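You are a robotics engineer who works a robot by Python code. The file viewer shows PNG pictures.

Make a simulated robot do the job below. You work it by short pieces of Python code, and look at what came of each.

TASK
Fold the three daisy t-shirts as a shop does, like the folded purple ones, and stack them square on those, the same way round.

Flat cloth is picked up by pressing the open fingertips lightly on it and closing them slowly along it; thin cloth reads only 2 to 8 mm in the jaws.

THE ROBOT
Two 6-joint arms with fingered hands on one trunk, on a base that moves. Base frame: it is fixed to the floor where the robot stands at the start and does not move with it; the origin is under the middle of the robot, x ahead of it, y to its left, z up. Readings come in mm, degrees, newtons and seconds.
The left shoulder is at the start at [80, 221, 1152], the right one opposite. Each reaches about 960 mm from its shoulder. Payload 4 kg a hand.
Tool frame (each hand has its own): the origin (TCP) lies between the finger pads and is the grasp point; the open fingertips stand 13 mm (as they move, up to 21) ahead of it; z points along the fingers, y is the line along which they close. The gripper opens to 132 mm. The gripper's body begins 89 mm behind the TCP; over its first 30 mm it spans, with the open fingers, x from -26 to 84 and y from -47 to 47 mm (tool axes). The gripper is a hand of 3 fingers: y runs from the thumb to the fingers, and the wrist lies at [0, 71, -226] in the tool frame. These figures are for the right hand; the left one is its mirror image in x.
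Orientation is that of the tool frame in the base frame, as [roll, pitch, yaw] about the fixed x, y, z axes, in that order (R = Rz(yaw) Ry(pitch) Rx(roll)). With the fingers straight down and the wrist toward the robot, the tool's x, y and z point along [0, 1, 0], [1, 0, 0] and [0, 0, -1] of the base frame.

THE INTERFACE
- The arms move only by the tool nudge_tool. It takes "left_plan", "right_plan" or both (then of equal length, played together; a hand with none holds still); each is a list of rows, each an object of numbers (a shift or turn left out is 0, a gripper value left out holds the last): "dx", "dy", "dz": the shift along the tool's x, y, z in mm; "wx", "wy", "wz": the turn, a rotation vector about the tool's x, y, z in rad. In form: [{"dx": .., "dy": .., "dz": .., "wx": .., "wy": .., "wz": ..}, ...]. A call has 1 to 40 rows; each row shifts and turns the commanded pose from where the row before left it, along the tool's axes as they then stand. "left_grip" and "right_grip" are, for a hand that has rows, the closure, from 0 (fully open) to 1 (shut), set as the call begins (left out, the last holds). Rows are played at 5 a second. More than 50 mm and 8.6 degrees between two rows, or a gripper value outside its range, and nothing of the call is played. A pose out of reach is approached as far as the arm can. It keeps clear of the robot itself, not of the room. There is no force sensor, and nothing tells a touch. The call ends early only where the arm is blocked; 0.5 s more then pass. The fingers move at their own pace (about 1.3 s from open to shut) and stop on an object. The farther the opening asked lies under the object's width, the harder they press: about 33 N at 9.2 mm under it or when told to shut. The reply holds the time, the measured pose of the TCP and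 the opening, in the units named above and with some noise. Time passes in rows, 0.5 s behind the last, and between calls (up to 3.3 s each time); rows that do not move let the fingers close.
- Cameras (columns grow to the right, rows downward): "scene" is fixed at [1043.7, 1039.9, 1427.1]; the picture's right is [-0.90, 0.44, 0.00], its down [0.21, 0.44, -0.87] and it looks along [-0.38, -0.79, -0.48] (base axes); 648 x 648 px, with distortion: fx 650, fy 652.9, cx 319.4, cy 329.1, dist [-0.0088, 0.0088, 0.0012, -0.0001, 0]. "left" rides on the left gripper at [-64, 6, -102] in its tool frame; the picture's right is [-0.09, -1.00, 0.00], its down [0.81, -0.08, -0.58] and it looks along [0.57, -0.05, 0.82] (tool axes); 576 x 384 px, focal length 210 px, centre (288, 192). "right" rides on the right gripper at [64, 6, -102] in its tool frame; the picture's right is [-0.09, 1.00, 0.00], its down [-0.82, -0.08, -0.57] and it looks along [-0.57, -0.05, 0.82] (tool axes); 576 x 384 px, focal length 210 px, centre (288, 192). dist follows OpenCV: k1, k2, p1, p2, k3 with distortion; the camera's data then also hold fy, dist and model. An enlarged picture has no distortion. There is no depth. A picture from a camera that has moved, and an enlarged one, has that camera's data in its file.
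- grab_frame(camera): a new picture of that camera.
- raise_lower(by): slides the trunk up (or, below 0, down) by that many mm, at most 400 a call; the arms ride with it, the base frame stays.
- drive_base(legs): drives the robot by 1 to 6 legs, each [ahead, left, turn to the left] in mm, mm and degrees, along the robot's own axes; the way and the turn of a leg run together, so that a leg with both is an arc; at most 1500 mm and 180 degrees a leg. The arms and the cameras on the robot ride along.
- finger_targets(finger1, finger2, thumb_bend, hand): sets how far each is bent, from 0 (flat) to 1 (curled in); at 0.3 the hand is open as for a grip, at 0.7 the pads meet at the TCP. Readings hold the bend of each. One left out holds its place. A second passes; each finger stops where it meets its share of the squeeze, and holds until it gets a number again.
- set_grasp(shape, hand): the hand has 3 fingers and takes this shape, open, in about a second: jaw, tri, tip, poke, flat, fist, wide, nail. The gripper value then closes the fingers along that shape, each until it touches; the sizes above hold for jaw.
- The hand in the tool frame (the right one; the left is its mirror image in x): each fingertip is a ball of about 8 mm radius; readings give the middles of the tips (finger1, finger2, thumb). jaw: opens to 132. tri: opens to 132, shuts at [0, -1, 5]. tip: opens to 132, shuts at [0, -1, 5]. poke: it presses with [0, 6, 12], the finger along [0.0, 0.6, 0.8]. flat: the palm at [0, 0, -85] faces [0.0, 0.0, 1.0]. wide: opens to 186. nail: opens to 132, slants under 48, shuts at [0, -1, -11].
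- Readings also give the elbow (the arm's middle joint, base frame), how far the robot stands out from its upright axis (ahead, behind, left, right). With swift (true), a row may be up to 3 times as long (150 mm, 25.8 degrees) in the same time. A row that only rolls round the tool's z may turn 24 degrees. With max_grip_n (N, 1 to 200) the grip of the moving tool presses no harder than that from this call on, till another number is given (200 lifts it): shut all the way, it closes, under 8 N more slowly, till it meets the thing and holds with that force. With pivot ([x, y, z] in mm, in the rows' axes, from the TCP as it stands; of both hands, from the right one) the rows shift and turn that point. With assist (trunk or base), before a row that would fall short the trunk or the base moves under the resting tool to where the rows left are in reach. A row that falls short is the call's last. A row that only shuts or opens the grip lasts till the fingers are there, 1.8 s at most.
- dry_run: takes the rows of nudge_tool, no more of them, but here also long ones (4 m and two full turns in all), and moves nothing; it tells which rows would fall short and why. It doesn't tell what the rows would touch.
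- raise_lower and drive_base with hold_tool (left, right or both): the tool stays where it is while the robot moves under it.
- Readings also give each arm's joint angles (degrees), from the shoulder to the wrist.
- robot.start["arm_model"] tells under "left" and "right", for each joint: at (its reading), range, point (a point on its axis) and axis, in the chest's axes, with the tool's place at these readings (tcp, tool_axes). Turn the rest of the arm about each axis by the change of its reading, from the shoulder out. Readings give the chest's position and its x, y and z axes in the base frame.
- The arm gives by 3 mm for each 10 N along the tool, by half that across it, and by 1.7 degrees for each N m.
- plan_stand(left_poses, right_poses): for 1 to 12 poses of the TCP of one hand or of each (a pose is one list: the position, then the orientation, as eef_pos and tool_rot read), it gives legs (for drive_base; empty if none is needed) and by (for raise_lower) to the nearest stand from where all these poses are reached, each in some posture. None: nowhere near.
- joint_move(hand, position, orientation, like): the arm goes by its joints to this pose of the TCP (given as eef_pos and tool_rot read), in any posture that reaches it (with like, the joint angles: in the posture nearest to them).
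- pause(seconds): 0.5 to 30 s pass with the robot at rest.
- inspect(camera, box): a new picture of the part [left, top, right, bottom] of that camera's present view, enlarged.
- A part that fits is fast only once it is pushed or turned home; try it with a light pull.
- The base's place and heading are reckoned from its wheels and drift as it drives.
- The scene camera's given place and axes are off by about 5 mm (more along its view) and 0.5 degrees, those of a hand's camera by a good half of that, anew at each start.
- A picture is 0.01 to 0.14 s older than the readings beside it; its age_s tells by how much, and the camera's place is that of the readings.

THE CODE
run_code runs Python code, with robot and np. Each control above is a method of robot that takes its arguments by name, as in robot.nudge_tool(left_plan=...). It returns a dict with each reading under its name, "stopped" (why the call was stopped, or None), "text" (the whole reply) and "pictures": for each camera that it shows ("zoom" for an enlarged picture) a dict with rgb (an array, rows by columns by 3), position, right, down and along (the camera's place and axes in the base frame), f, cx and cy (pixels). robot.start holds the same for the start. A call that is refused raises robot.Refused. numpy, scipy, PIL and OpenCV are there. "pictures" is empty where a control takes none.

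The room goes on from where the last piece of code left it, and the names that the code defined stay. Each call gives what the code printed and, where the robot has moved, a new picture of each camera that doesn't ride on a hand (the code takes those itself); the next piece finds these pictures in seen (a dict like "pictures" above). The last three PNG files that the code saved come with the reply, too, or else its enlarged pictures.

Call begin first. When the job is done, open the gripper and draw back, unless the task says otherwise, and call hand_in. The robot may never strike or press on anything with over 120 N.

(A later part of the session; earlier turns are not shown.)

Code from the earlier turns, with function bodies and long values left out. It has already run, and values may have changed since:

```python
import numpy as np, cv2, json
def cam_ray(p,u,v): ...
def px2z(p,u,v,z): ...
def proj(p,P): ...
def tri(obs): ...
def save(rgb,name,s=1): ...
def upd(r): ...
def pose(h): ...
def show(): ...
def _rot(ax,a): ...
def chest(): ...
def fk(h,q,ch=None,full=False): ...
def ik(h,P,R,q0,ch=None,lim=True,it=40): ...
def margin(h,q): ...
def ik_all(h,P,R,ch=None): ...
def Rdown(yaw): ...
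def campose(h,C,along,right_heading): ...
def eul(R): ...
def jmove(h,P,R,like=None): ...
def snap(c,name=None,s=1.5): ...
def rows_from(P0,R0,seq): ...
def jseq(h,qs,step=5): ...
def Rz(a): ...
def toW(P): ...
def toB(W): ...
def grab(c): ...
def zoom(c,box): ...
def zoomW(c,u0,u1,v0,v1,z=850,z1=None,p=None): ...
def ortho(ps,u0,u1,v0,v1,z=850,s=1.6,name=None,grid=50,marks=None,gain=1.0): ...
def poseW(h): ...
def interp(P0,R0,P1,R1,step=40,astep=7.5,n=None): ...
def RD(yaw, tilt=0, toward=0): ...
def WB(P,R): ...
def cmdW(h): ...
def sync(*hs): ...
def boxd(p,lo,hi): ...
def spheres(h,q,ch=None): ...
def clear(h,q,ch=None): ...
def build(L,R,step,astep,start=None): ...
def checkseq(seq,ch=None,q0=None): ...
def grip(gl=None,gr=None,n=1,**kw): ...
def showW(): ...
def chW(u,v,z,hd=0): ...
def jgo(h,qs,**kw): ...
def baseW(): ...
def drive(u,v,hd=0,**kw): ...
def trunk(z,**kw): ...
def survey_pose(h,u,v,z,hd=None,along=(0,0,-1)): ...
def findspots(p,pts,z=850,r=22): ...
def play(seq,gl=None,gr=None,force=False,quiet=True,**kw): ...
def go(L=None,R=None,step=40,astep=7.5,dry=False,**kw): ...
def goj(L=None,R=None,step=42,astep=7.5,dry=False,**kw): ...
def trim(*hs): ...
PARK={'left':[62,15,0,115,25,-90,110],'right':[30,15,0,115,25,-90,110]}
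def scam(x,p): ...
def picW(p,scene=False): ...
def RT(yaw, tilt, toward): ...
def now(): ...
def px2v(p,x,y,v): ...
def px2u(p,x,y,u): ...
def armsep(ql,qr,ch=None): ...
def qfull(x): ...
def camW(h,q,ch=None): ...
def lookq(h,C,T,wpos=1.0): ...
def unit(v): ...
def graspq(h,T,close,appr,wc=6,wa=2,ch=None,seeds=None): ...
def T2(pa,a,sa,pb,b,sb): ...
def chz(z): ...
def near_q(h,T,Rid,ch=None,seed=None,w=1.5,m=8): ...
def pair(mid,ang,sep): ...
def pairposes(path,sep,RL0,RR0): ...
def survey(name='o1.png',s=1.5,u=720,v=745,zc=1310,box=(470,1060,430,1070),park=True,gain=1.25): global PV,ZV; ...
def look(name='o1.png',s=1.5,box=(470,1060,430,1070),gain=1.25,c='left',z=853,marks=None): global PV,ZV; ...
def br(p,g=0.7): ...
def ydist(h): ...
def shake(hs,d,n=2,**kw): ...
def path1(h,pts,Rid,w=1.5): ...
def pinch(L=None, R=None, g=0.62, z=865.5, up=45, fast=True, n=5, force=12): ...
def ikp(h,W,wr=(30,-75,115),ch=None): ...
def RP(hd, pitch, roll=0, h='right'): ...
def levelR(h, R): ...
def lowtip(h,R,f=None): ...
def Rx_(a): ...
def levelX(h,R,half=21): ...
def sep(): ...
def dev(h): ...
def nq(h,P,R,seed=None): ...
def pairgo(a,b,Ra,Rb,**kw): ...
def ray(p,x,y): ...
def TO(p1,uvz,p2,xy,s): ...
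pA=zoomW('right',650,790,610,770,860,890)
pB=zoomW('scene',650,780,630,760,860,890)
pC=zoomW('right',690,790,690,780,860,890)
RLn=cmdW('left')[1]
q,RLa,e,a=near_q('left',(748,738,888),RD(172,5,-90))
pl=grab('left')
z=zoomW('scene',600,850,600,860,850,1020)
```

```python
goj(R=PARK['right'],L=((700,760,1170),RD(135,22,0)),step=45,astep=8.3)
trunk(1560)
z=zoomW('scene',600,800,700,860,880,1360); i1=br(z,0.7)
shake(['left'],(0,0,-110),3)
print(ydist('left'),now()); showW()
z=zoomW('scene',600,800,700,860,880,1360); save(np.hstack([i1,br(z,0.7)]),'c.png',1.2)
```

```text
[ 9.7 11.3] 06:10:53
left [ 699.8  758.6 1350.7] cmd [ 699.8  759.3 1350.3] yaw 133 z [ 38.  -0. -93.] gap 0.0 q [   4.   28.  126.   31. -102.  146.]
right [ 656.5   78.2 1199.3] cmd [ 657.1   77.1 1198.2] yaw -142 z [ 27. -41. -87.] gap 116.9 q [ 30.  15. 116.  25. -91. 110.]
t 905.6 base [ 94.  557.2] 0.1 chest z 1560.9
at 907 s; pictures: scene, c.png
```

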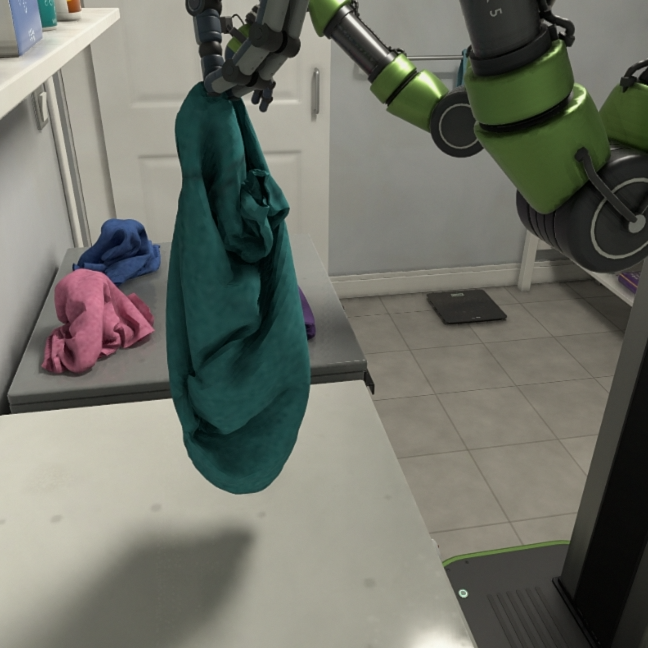

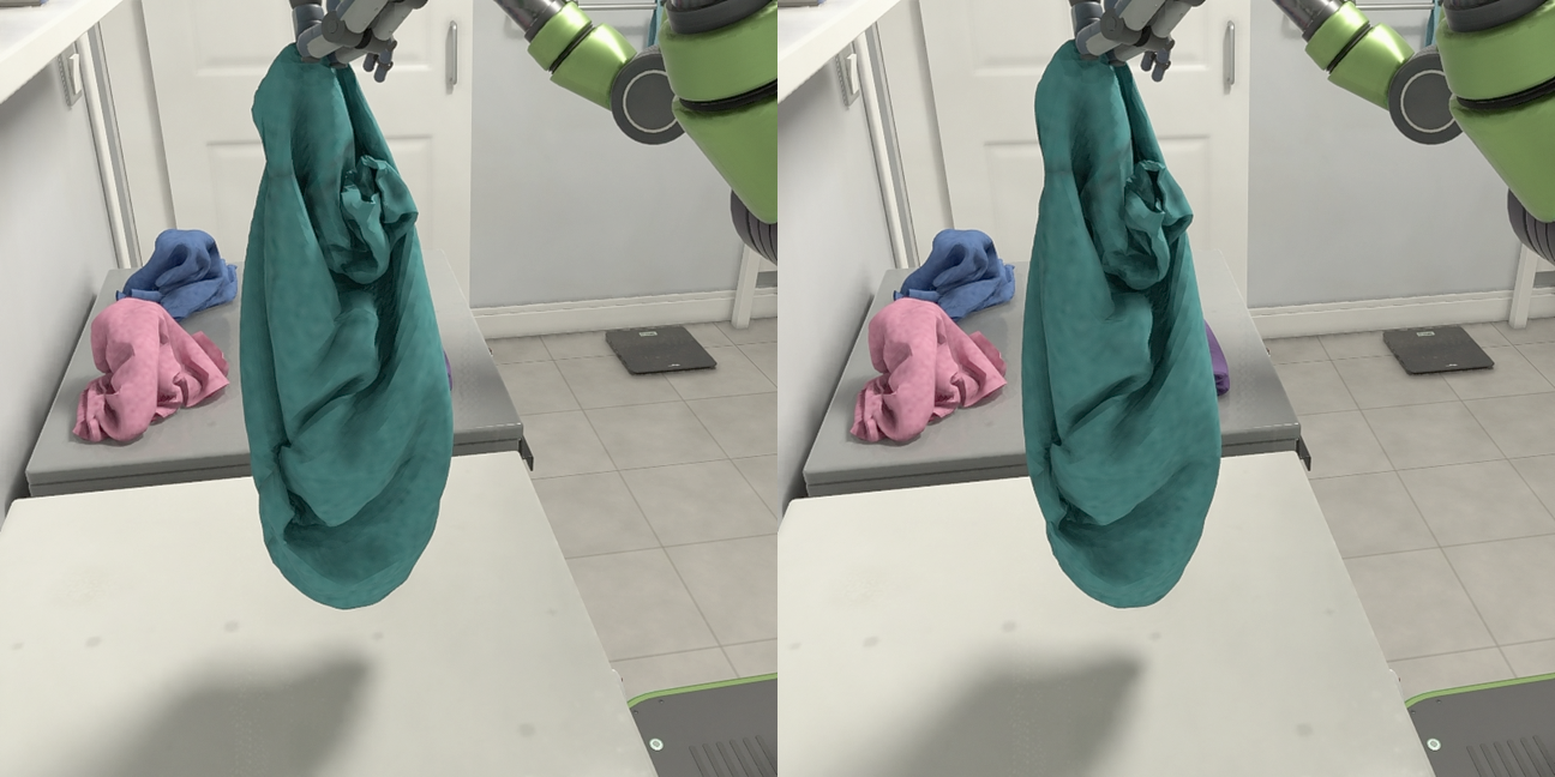

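```python
pA=zoom('scene',[205,150,315,280]); save(br(pA,0.55),'a.png',1.3)
pA2=zoom('scene',[160,320,300,480]); save(br(pA2,0.55),'b.png',1.3)
```

```text
at 908 s; pictures: a.png, b.png
```

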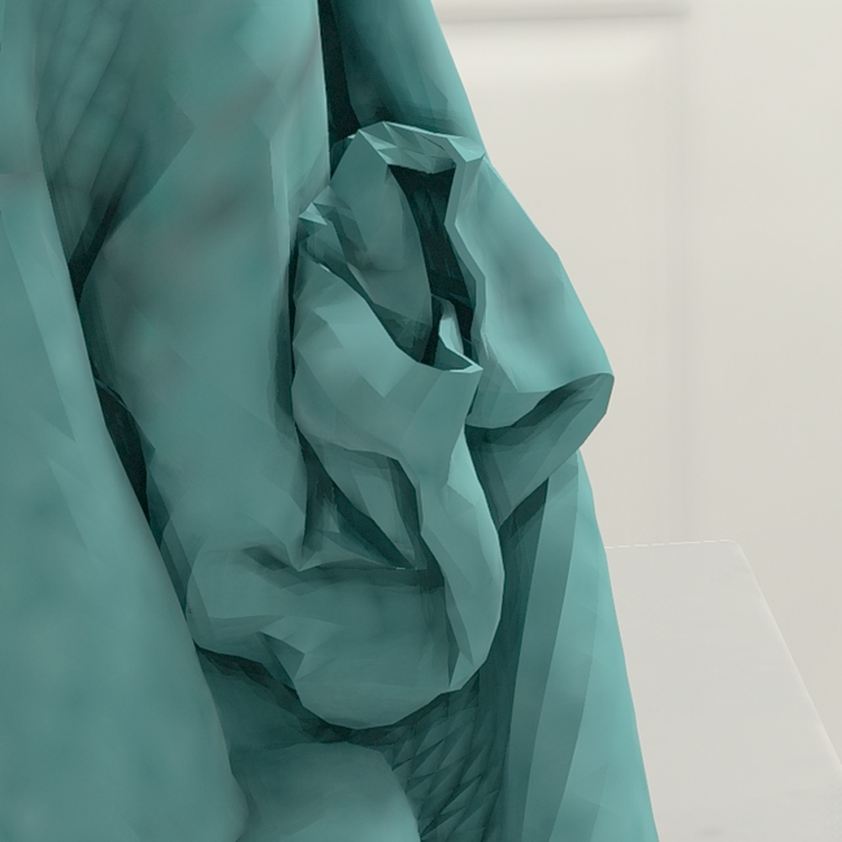

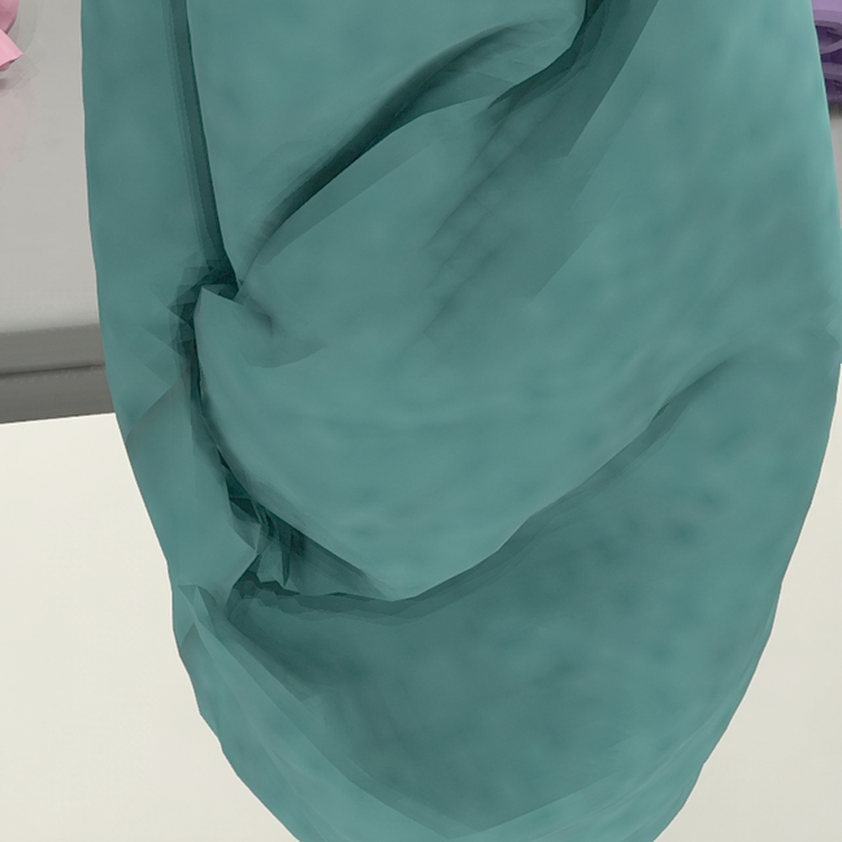

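```python
pts=[(690,900,1340),(690,930,1280),(700,820,1130),(715,680,980),(725,560,895)]
pp=path1('left',pts,[RD(130,22,0),RD(130,20,0),RD(128,12,0),RD(125,8,0),RD(122,8,0)])
go(L=pp,step=45,astep=8)
Rn=cmdW('left')[1]
grip(gl=0.55,n=2)
go(L=[((728,535,965),Rn)],step=30)
trunk(1470)
survey(u=720,v=745,box=(540,900,500,1020),s=2.2)
print(now())
pB=zoomW('scene',630,800,600,850,850,920); save(br(pB,0.6),'b.png',1.5)
```

```text
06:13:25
at 920 s; pictures: scene, o1.png, b.png
```

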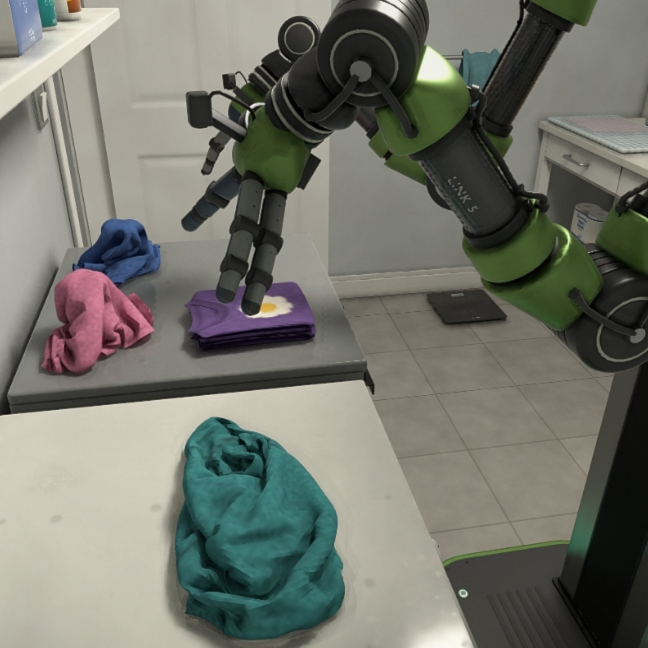

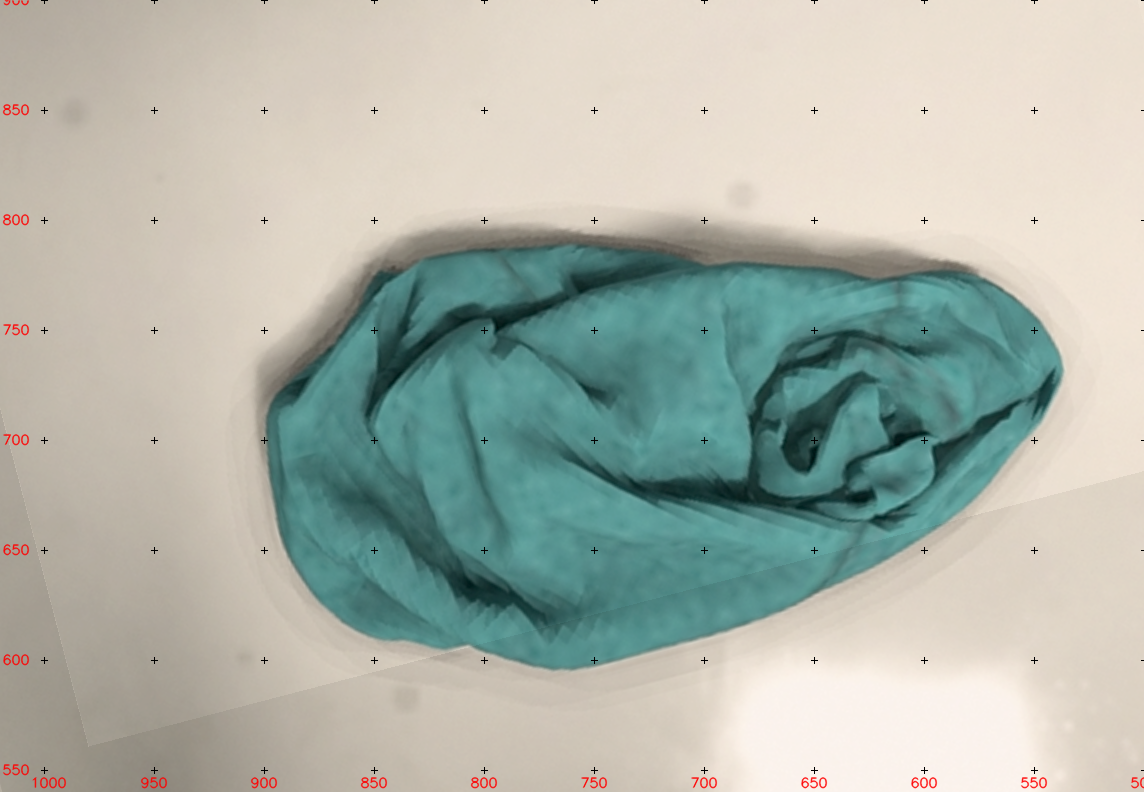

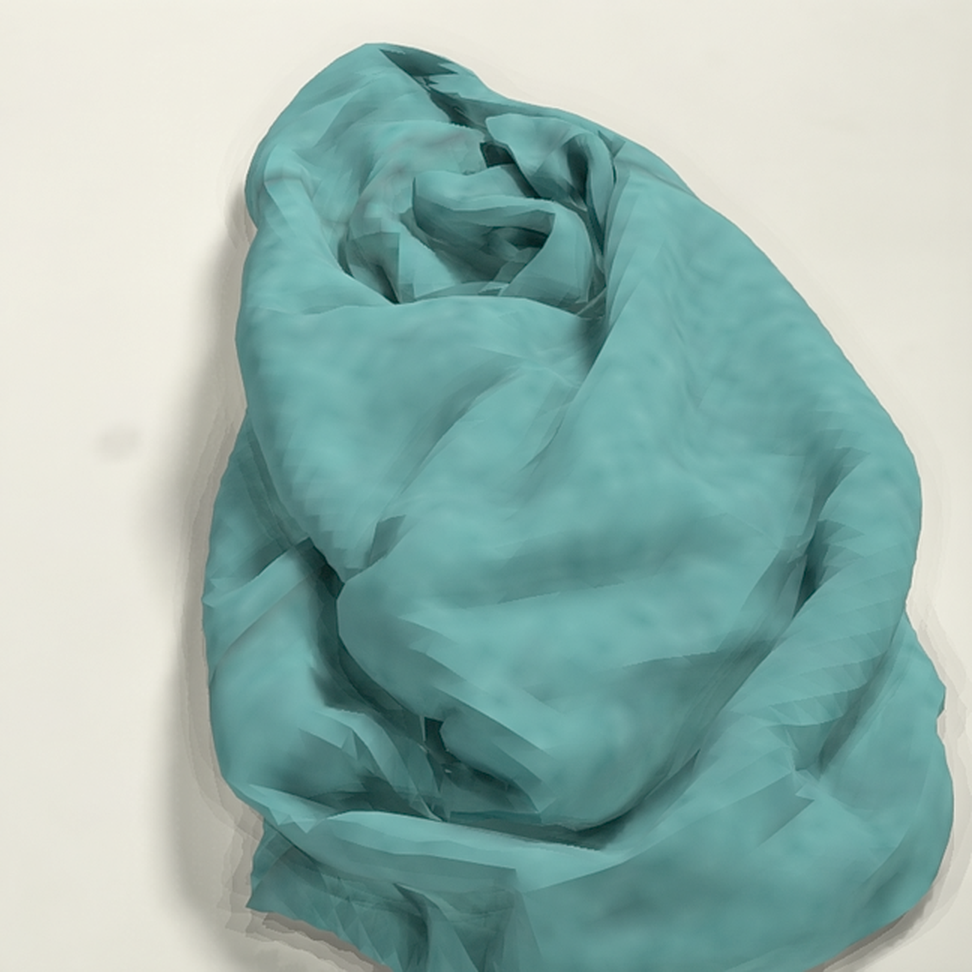

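```python
upd(robot.set_grasp(shape='jaw',hand='left'))
trunk(1400)
goj(L=((660,790,1000),RD(110,25,0)),gl=0.1)
pA=zoomW('left',620,780,760,890,870,920)
goj(L=((690,850,985),RD(140,15,-60)))
pC=zoomW('left',620,780,760,890,870,920)
save(np.hstack([br(pA,0.6),br(pC,0.6)]),'a.png',1.4)
ortho([pA],600,800,740,910,z=895,s=5,name='o1.png',grid=25,gain=1.5)
```

```text
at 925 s; pictures: scene, a.png, o1.png
```

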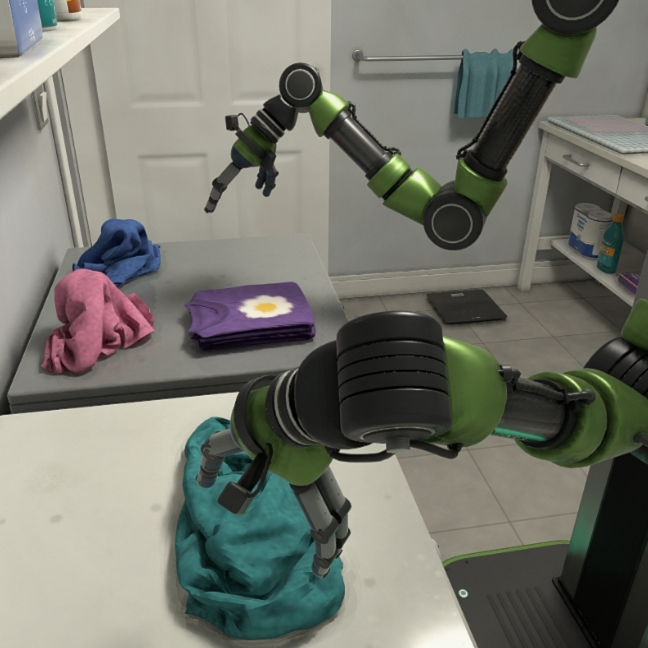

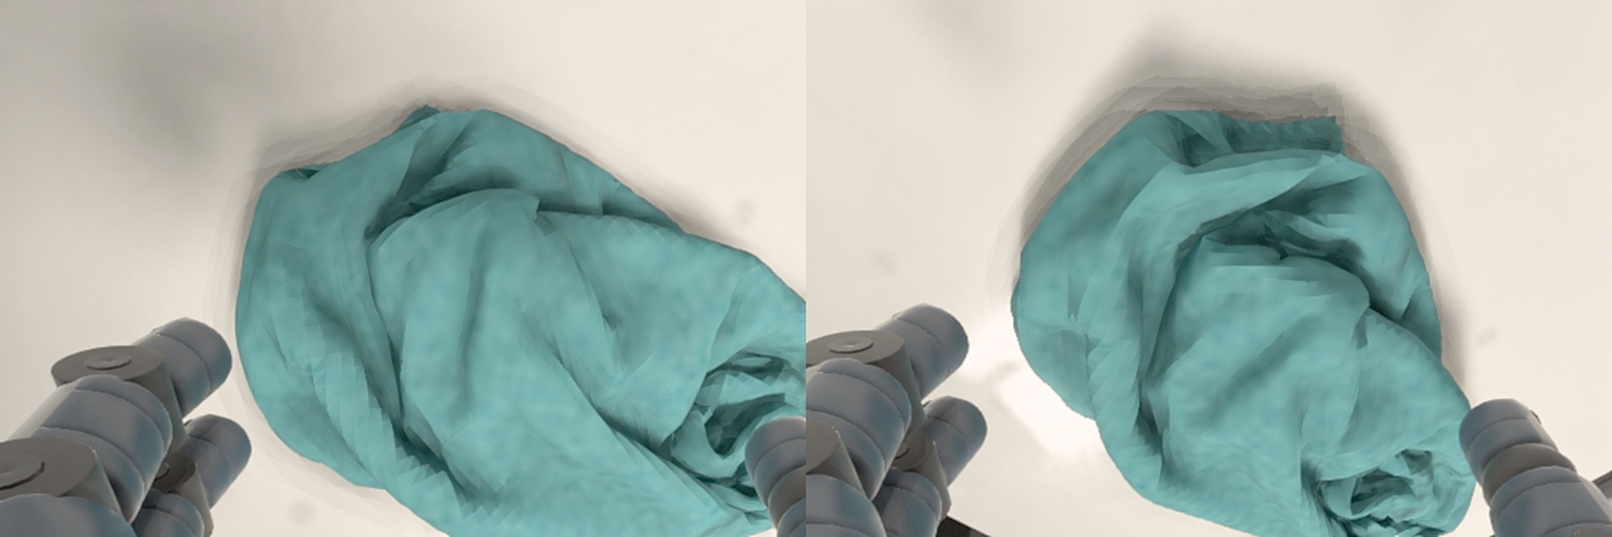

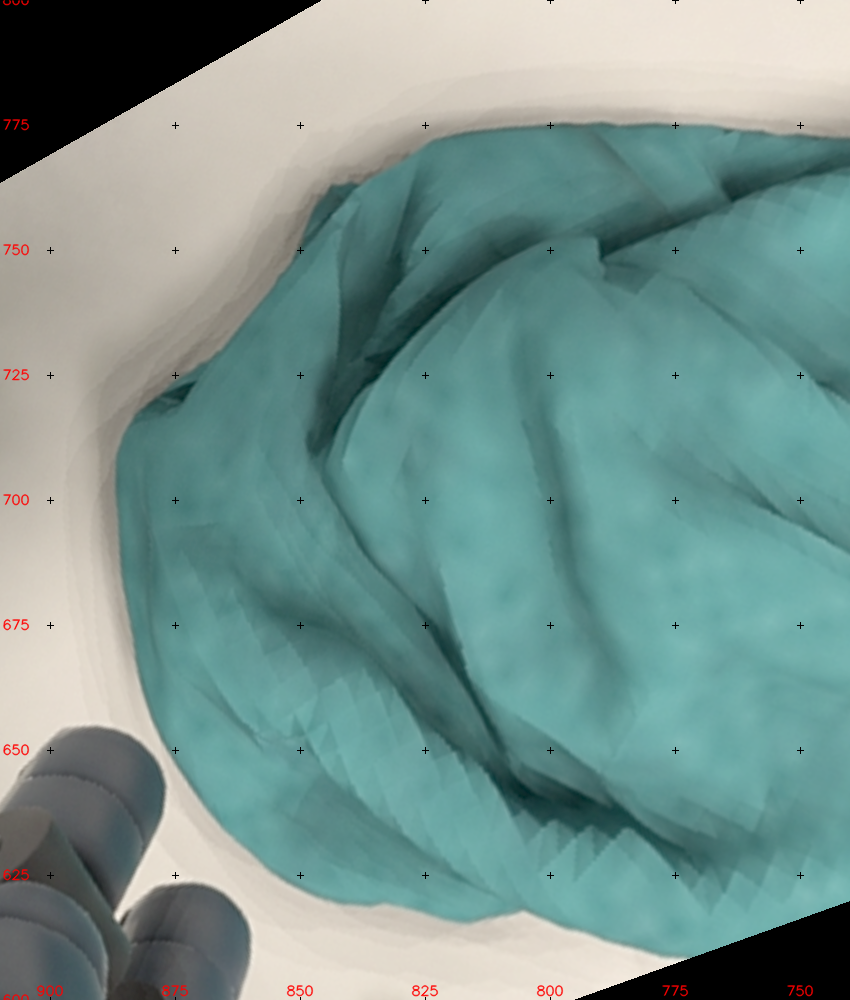

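```python
c=T2(pA,(538,200),1.4,pC,(562,296),1.4)
c2=T2(pA,(378,250),1.4,pC,(394,252),1.4)
m=(c+c2)/2; print(m)
RLa=RD(135,0,0)
pinch(L=(m[0]-2,m[1]-1,RLa,m[2]-6),g=0.68,up=50,n=4,force=18)
go(L=[((m[0]-10,m[1]-15,m[2]+70),RLa),((715,780,1080),RD(135,10,0))],step=28)
print(ydist('left'),now())
pl=grab('left'); save(br(pl,0.7),'b.png',1.5)
z=zoomW('scene',600,850,600,900,850,1100); save(br(z,0.7),'c.png',1.3)
```

```text
[753.5 790.8 890.2] [0.5, 0.5]
[708.  844.8 875.2] [2.6, 2.6]
[730.7 817.8 882.7]
left [729.8 815.9 874.6] [28.4 29.8] 11.9
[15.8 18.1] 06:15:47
at 935 s; pictures: scene, b.png, c.png
```

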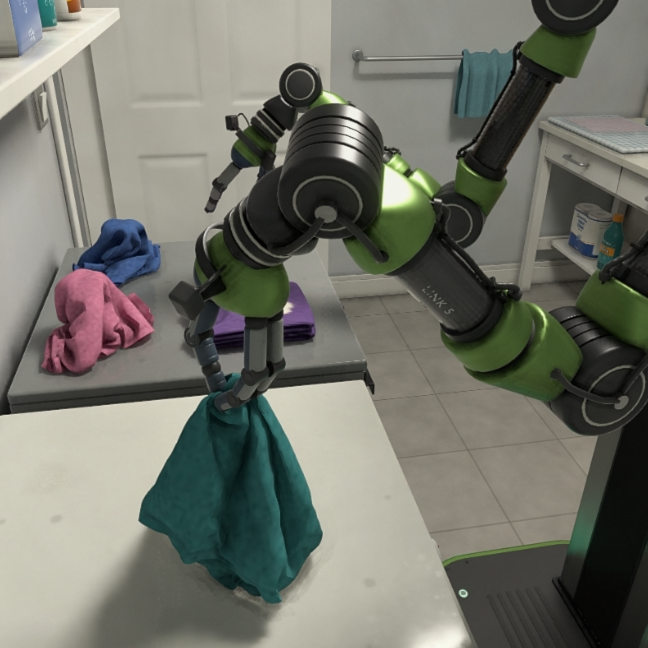

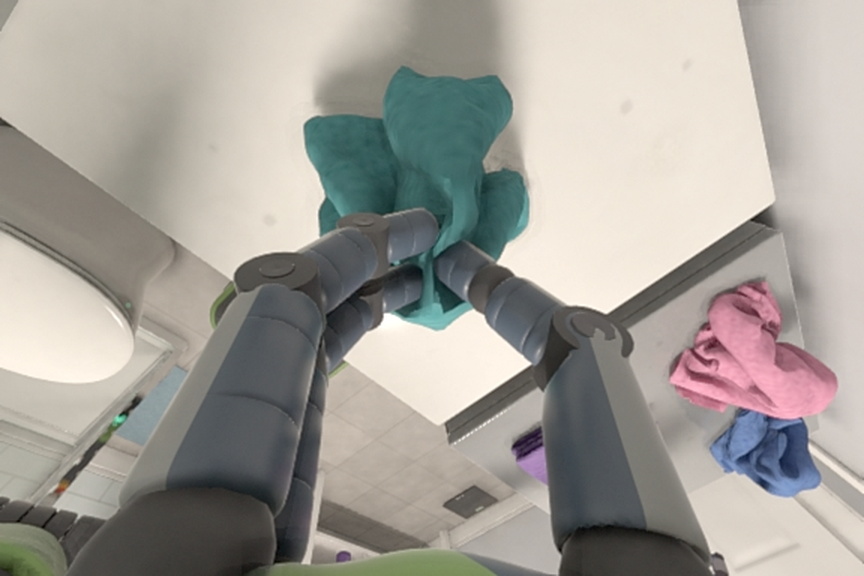

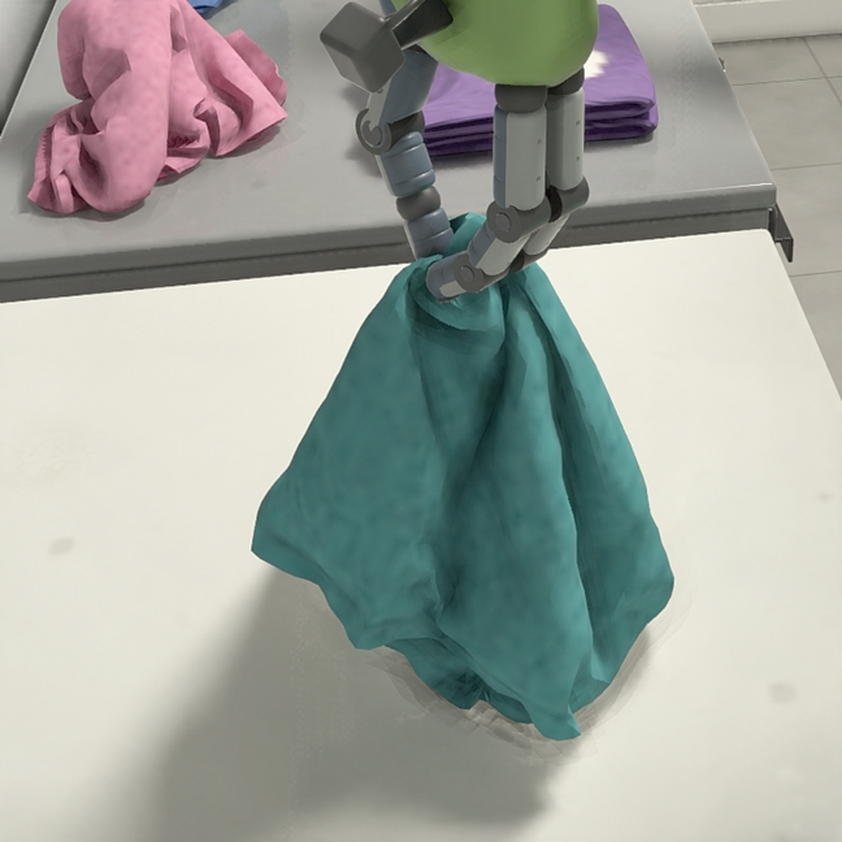

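```python
go(L=[((725,830,990),RD(135,5,0)),((735,900,895),RD(135,5,0))],step=30)
Rn=cmdW('left')[1]
grip(gl=0.55,n=2)
go(L=[((738,910,965),Rn)],step=30)
goj(L=PARK['left'],R=((660,640,1000),RD(-75,25,30)),gr=0.1,step=48,astep=8.3)
pr=grab('right'); pA=zoomW('right',620,800,580,780,860,910)
ortho([pr,pA],580,840,540,900,z=885,s=3,name='o1.png',grid=25,gain=1.5)
pB=zoomW('scene',620,800,580,850,850,920); save(br(pB,0.6),'b.png',1.5); save(br(pA,0.6),'a.png',1.6); print(now())
```

```text
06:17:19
at 943 s; pictures: scene, o1.png, b.png, a.png
```

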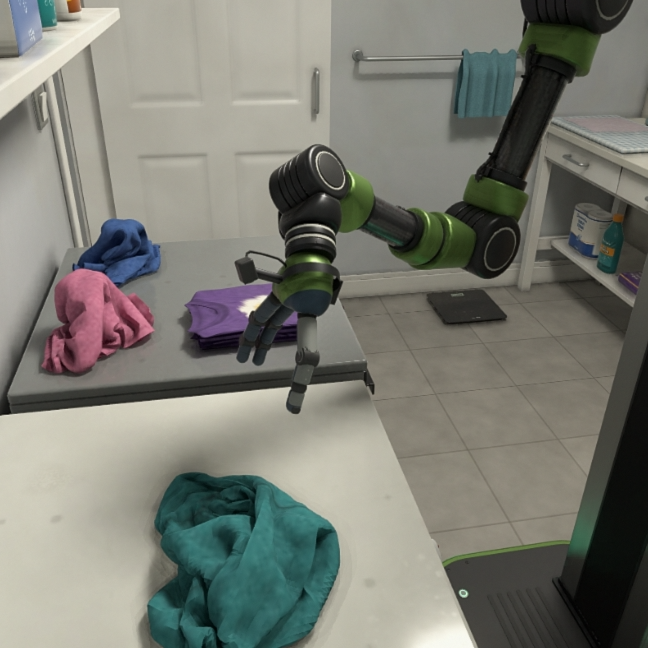

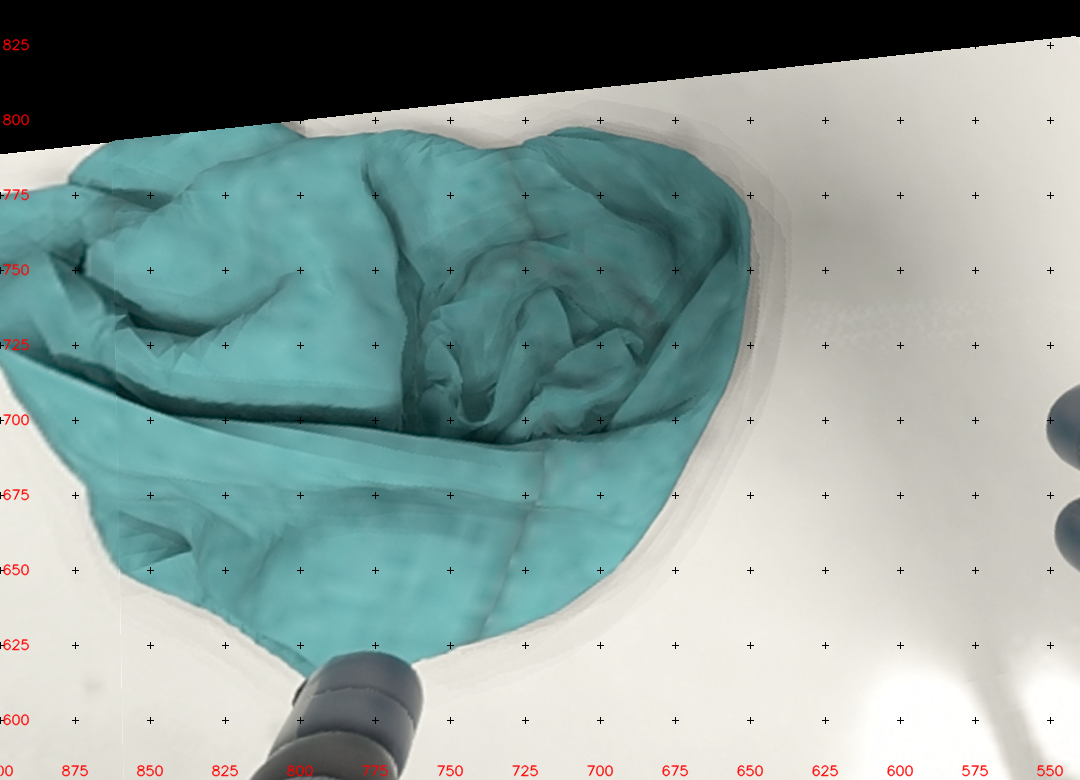

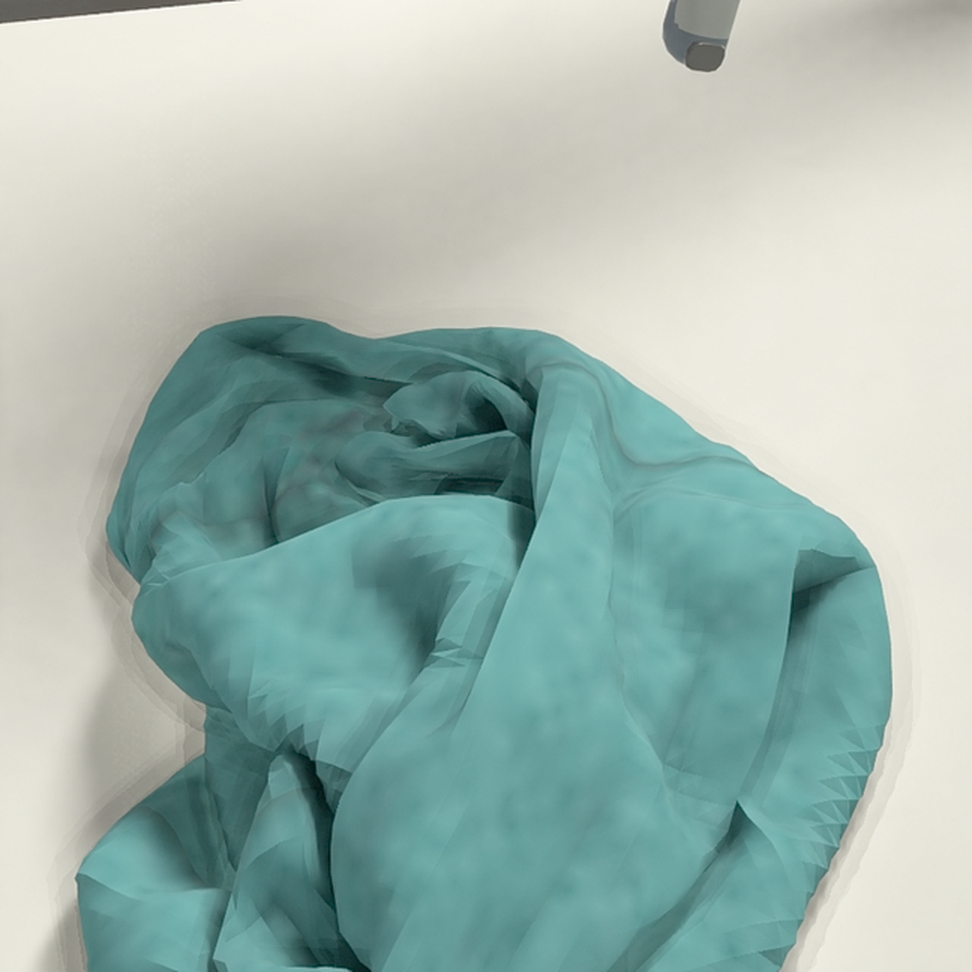

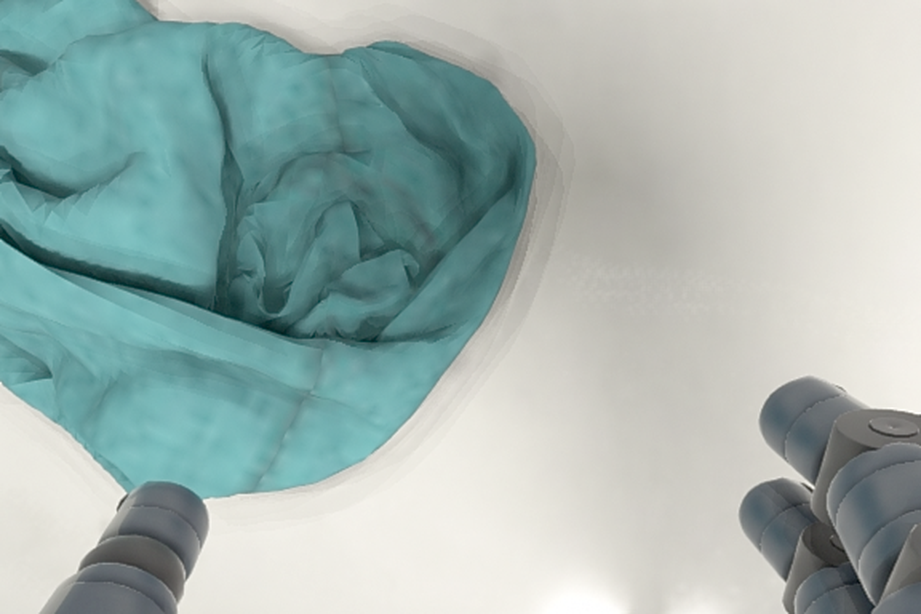

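```python
c=T2(pA,(417,262),1.6,pB,(385,415),1.5)
c2=T2(pA,(349,203),1.6,pB,(337,462),1.5)
zt=(c[2]+c2[2])/2
m=px2z(pA,352/1.6,270/1.6,zt); print(m)
RRa=RD(-88,0,0)
go(R=[((m[0],m[1],zt+55),RRa)],gr=0.74)
go(R=[((m[0],m[1],max(zt-2,877)),RRa)],step=18)
pr=grab('right'); save(br(pr,0.7),'a.png',1.5)
grip(gr=1.0,n=4,max_grip_n=18)
print(ydist('right'))
go(R=[((m[0],m[1],zt+60),RRa),((700,720,1040),RD(-88,8,20))],step=25)
print(ydist('right'),now())
z=zoomW('scene',600,820,620,880,850,1060); save(br(z,0.7),'c.png',1.3)
```

```text
[731.2 691.7 866.5] [0.1, 0.1]
[745.3 719.3 877.4] [0.4, 0.4]
[722.8 716.3 872. ]
[18.8 19.5]
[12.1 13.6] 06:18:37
at 950 s; pictures: scene, a.png, c.png
```

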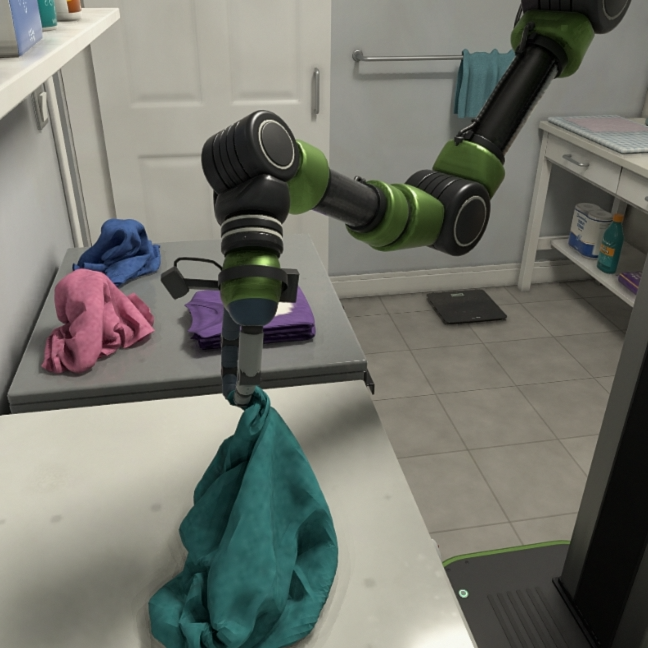

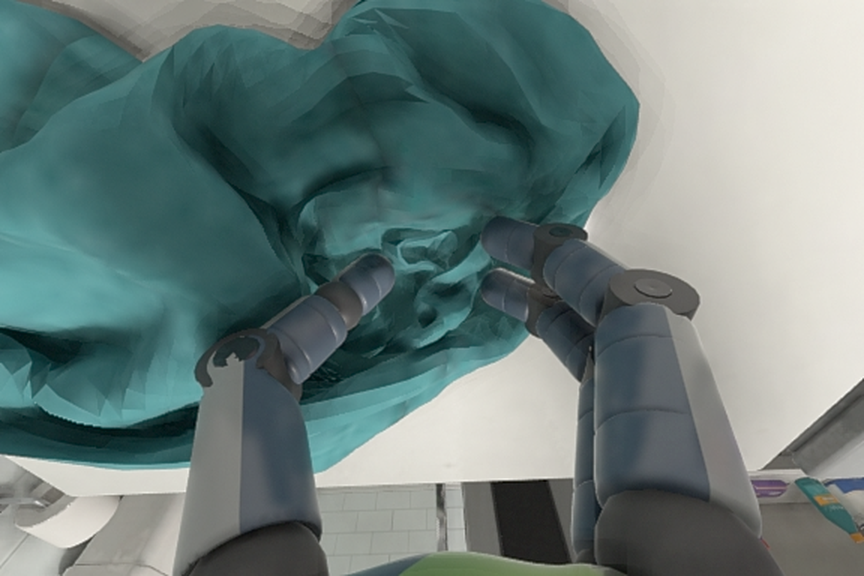

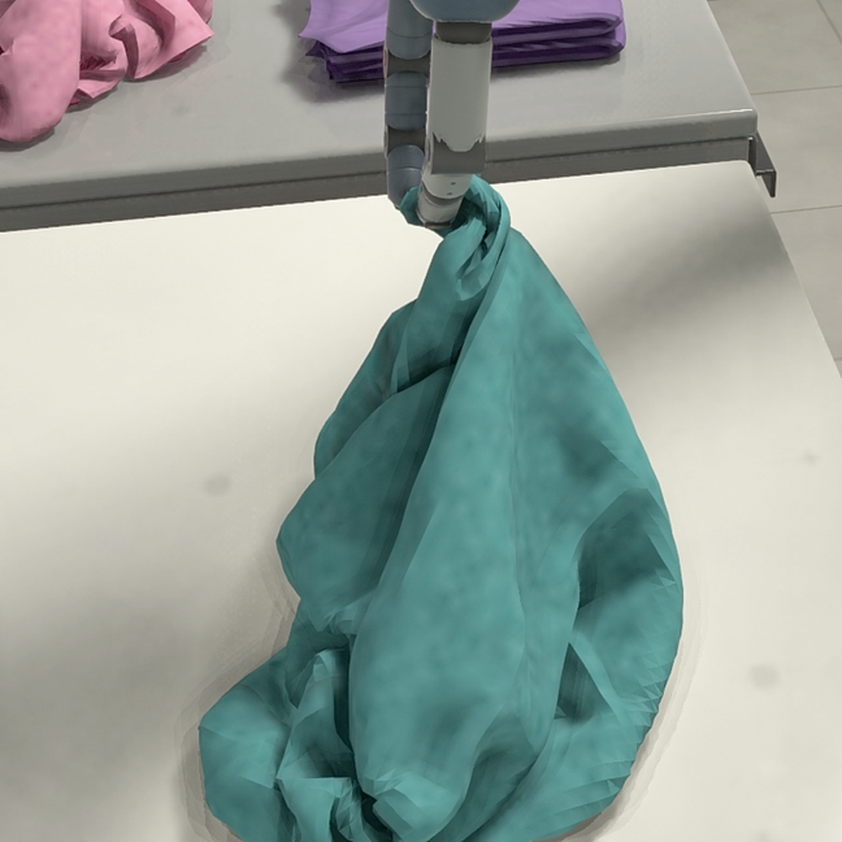

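```python
pp=path1('right',[(690,740,1120),(685,740,1190)],RD(-85,28,20))
go(R=pp,step=45,astep=8)
trunk(1590)
showW()
z=zoomW('scene',600,800,660,820,860,1400); i1=br(z,0.7)
shake(['right'],(0,0,-140),4)
print(ydist('right'),now())
z=zoomW('scene',600,800,660,820,860,1400); save(np.hstack([i1,br(z,0.7)]),'c.png',1.25)
```

```text
dev right [-1.6 -1.  -4.8]
left [ 440.7 1254.6 1224.3] cmd [ 440.7 1254.6 1224.3] yaw 175 z [  1.  49. -87.] gap 59.4 q [ 62.  15. 116.  25. -91. 110.]
right [ 683.   739.4 1370.8] cmd [ 683.   739.4 1370.8] yaw -83 z [ 44.  15. -88.] gap 0.2 q [-35.  39. 103.  27. -94. 124.]
t 955.3 base [ 94.  557.2] 0.1 chest z 1585.3
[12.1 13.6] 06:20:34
at 959 s; pictures: scene, c.png
```

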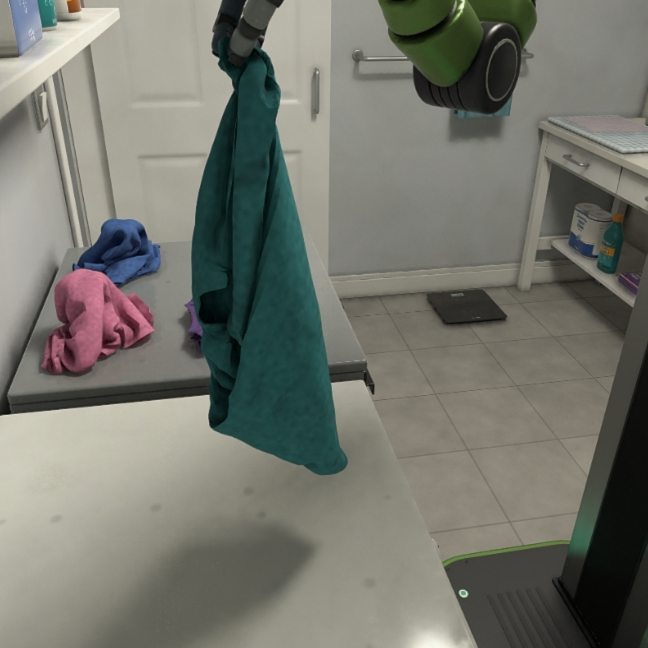

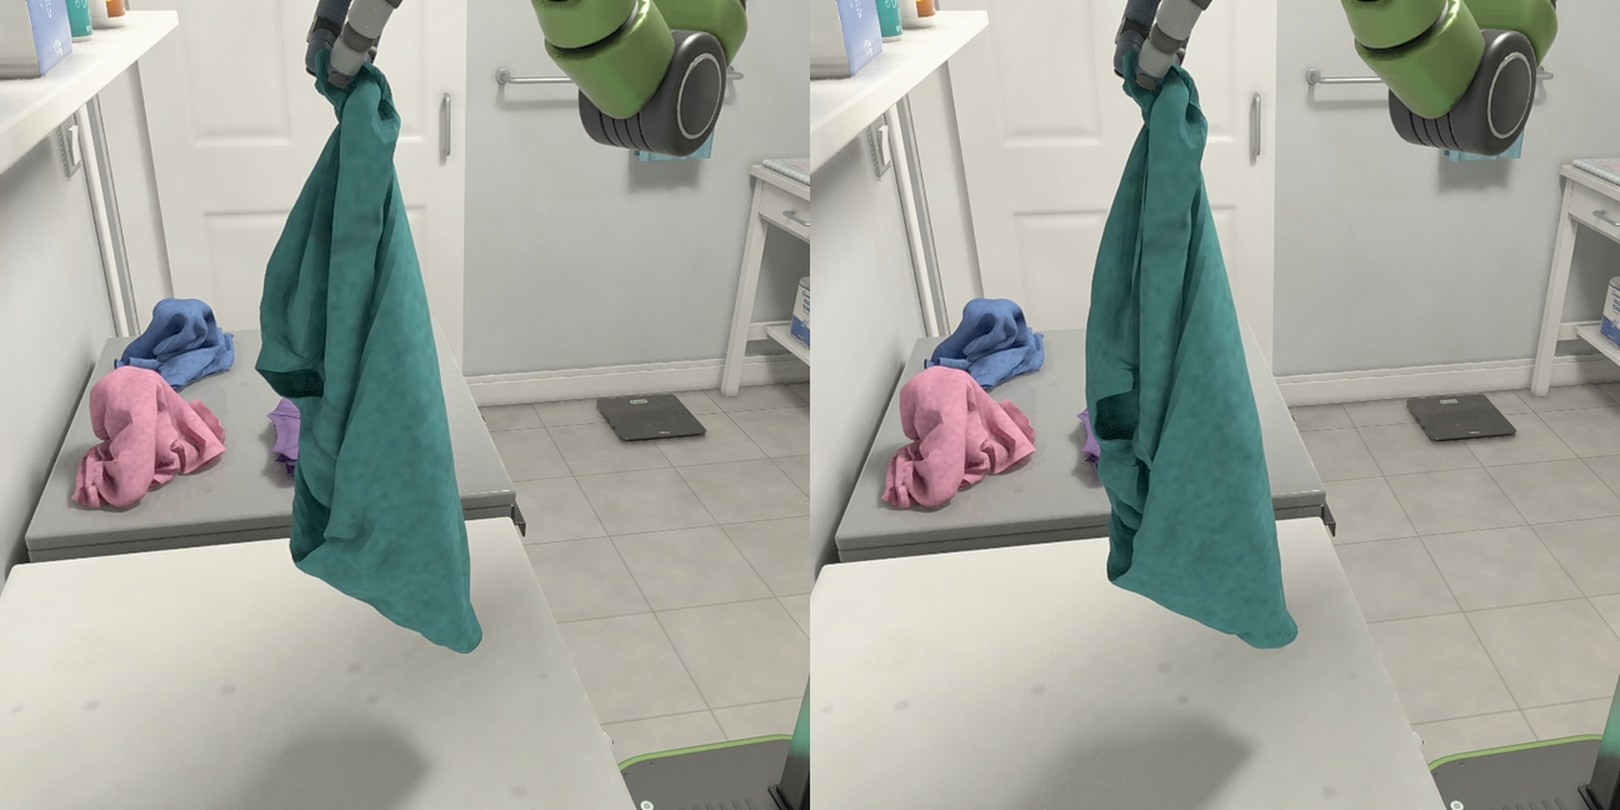

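```python
pp=path1('right',[(680,760,1370),(680,780,1370)],[RD(-50,40,40),RD(-15,55,65)])
go(R=pp,astep=8)
showW()
z=zoomW('scene',600,780,700,860,880,1400); save(br(z,0.7),'c.png',1.6)
z2=zoomW('scene',620,760,720,840,920,1200); save(br(z2,0.6),'b.png',1.4); print(now())
```

```text
left [ 439.3 1255.4 1227.2] cmd [ 440.7 1254.6 1224.3] yaw 175 z [  1.  49. -87.] gap 59.4 q [ 62.  15. 116.  25. -91. 110.]
right [ 679.7  780.9 1372. ] cmd [ 680.  780. 1370.] yaw -20 z [ 36.  74. -57.] gap 0.2 q [ -27.   39.   92.   62. -107.   56.]
t 962.0 base [ 94.  557.2] 0.1 chest z 1585.4
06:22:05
at 963 s; pictures: scene, c.png, b.png
```

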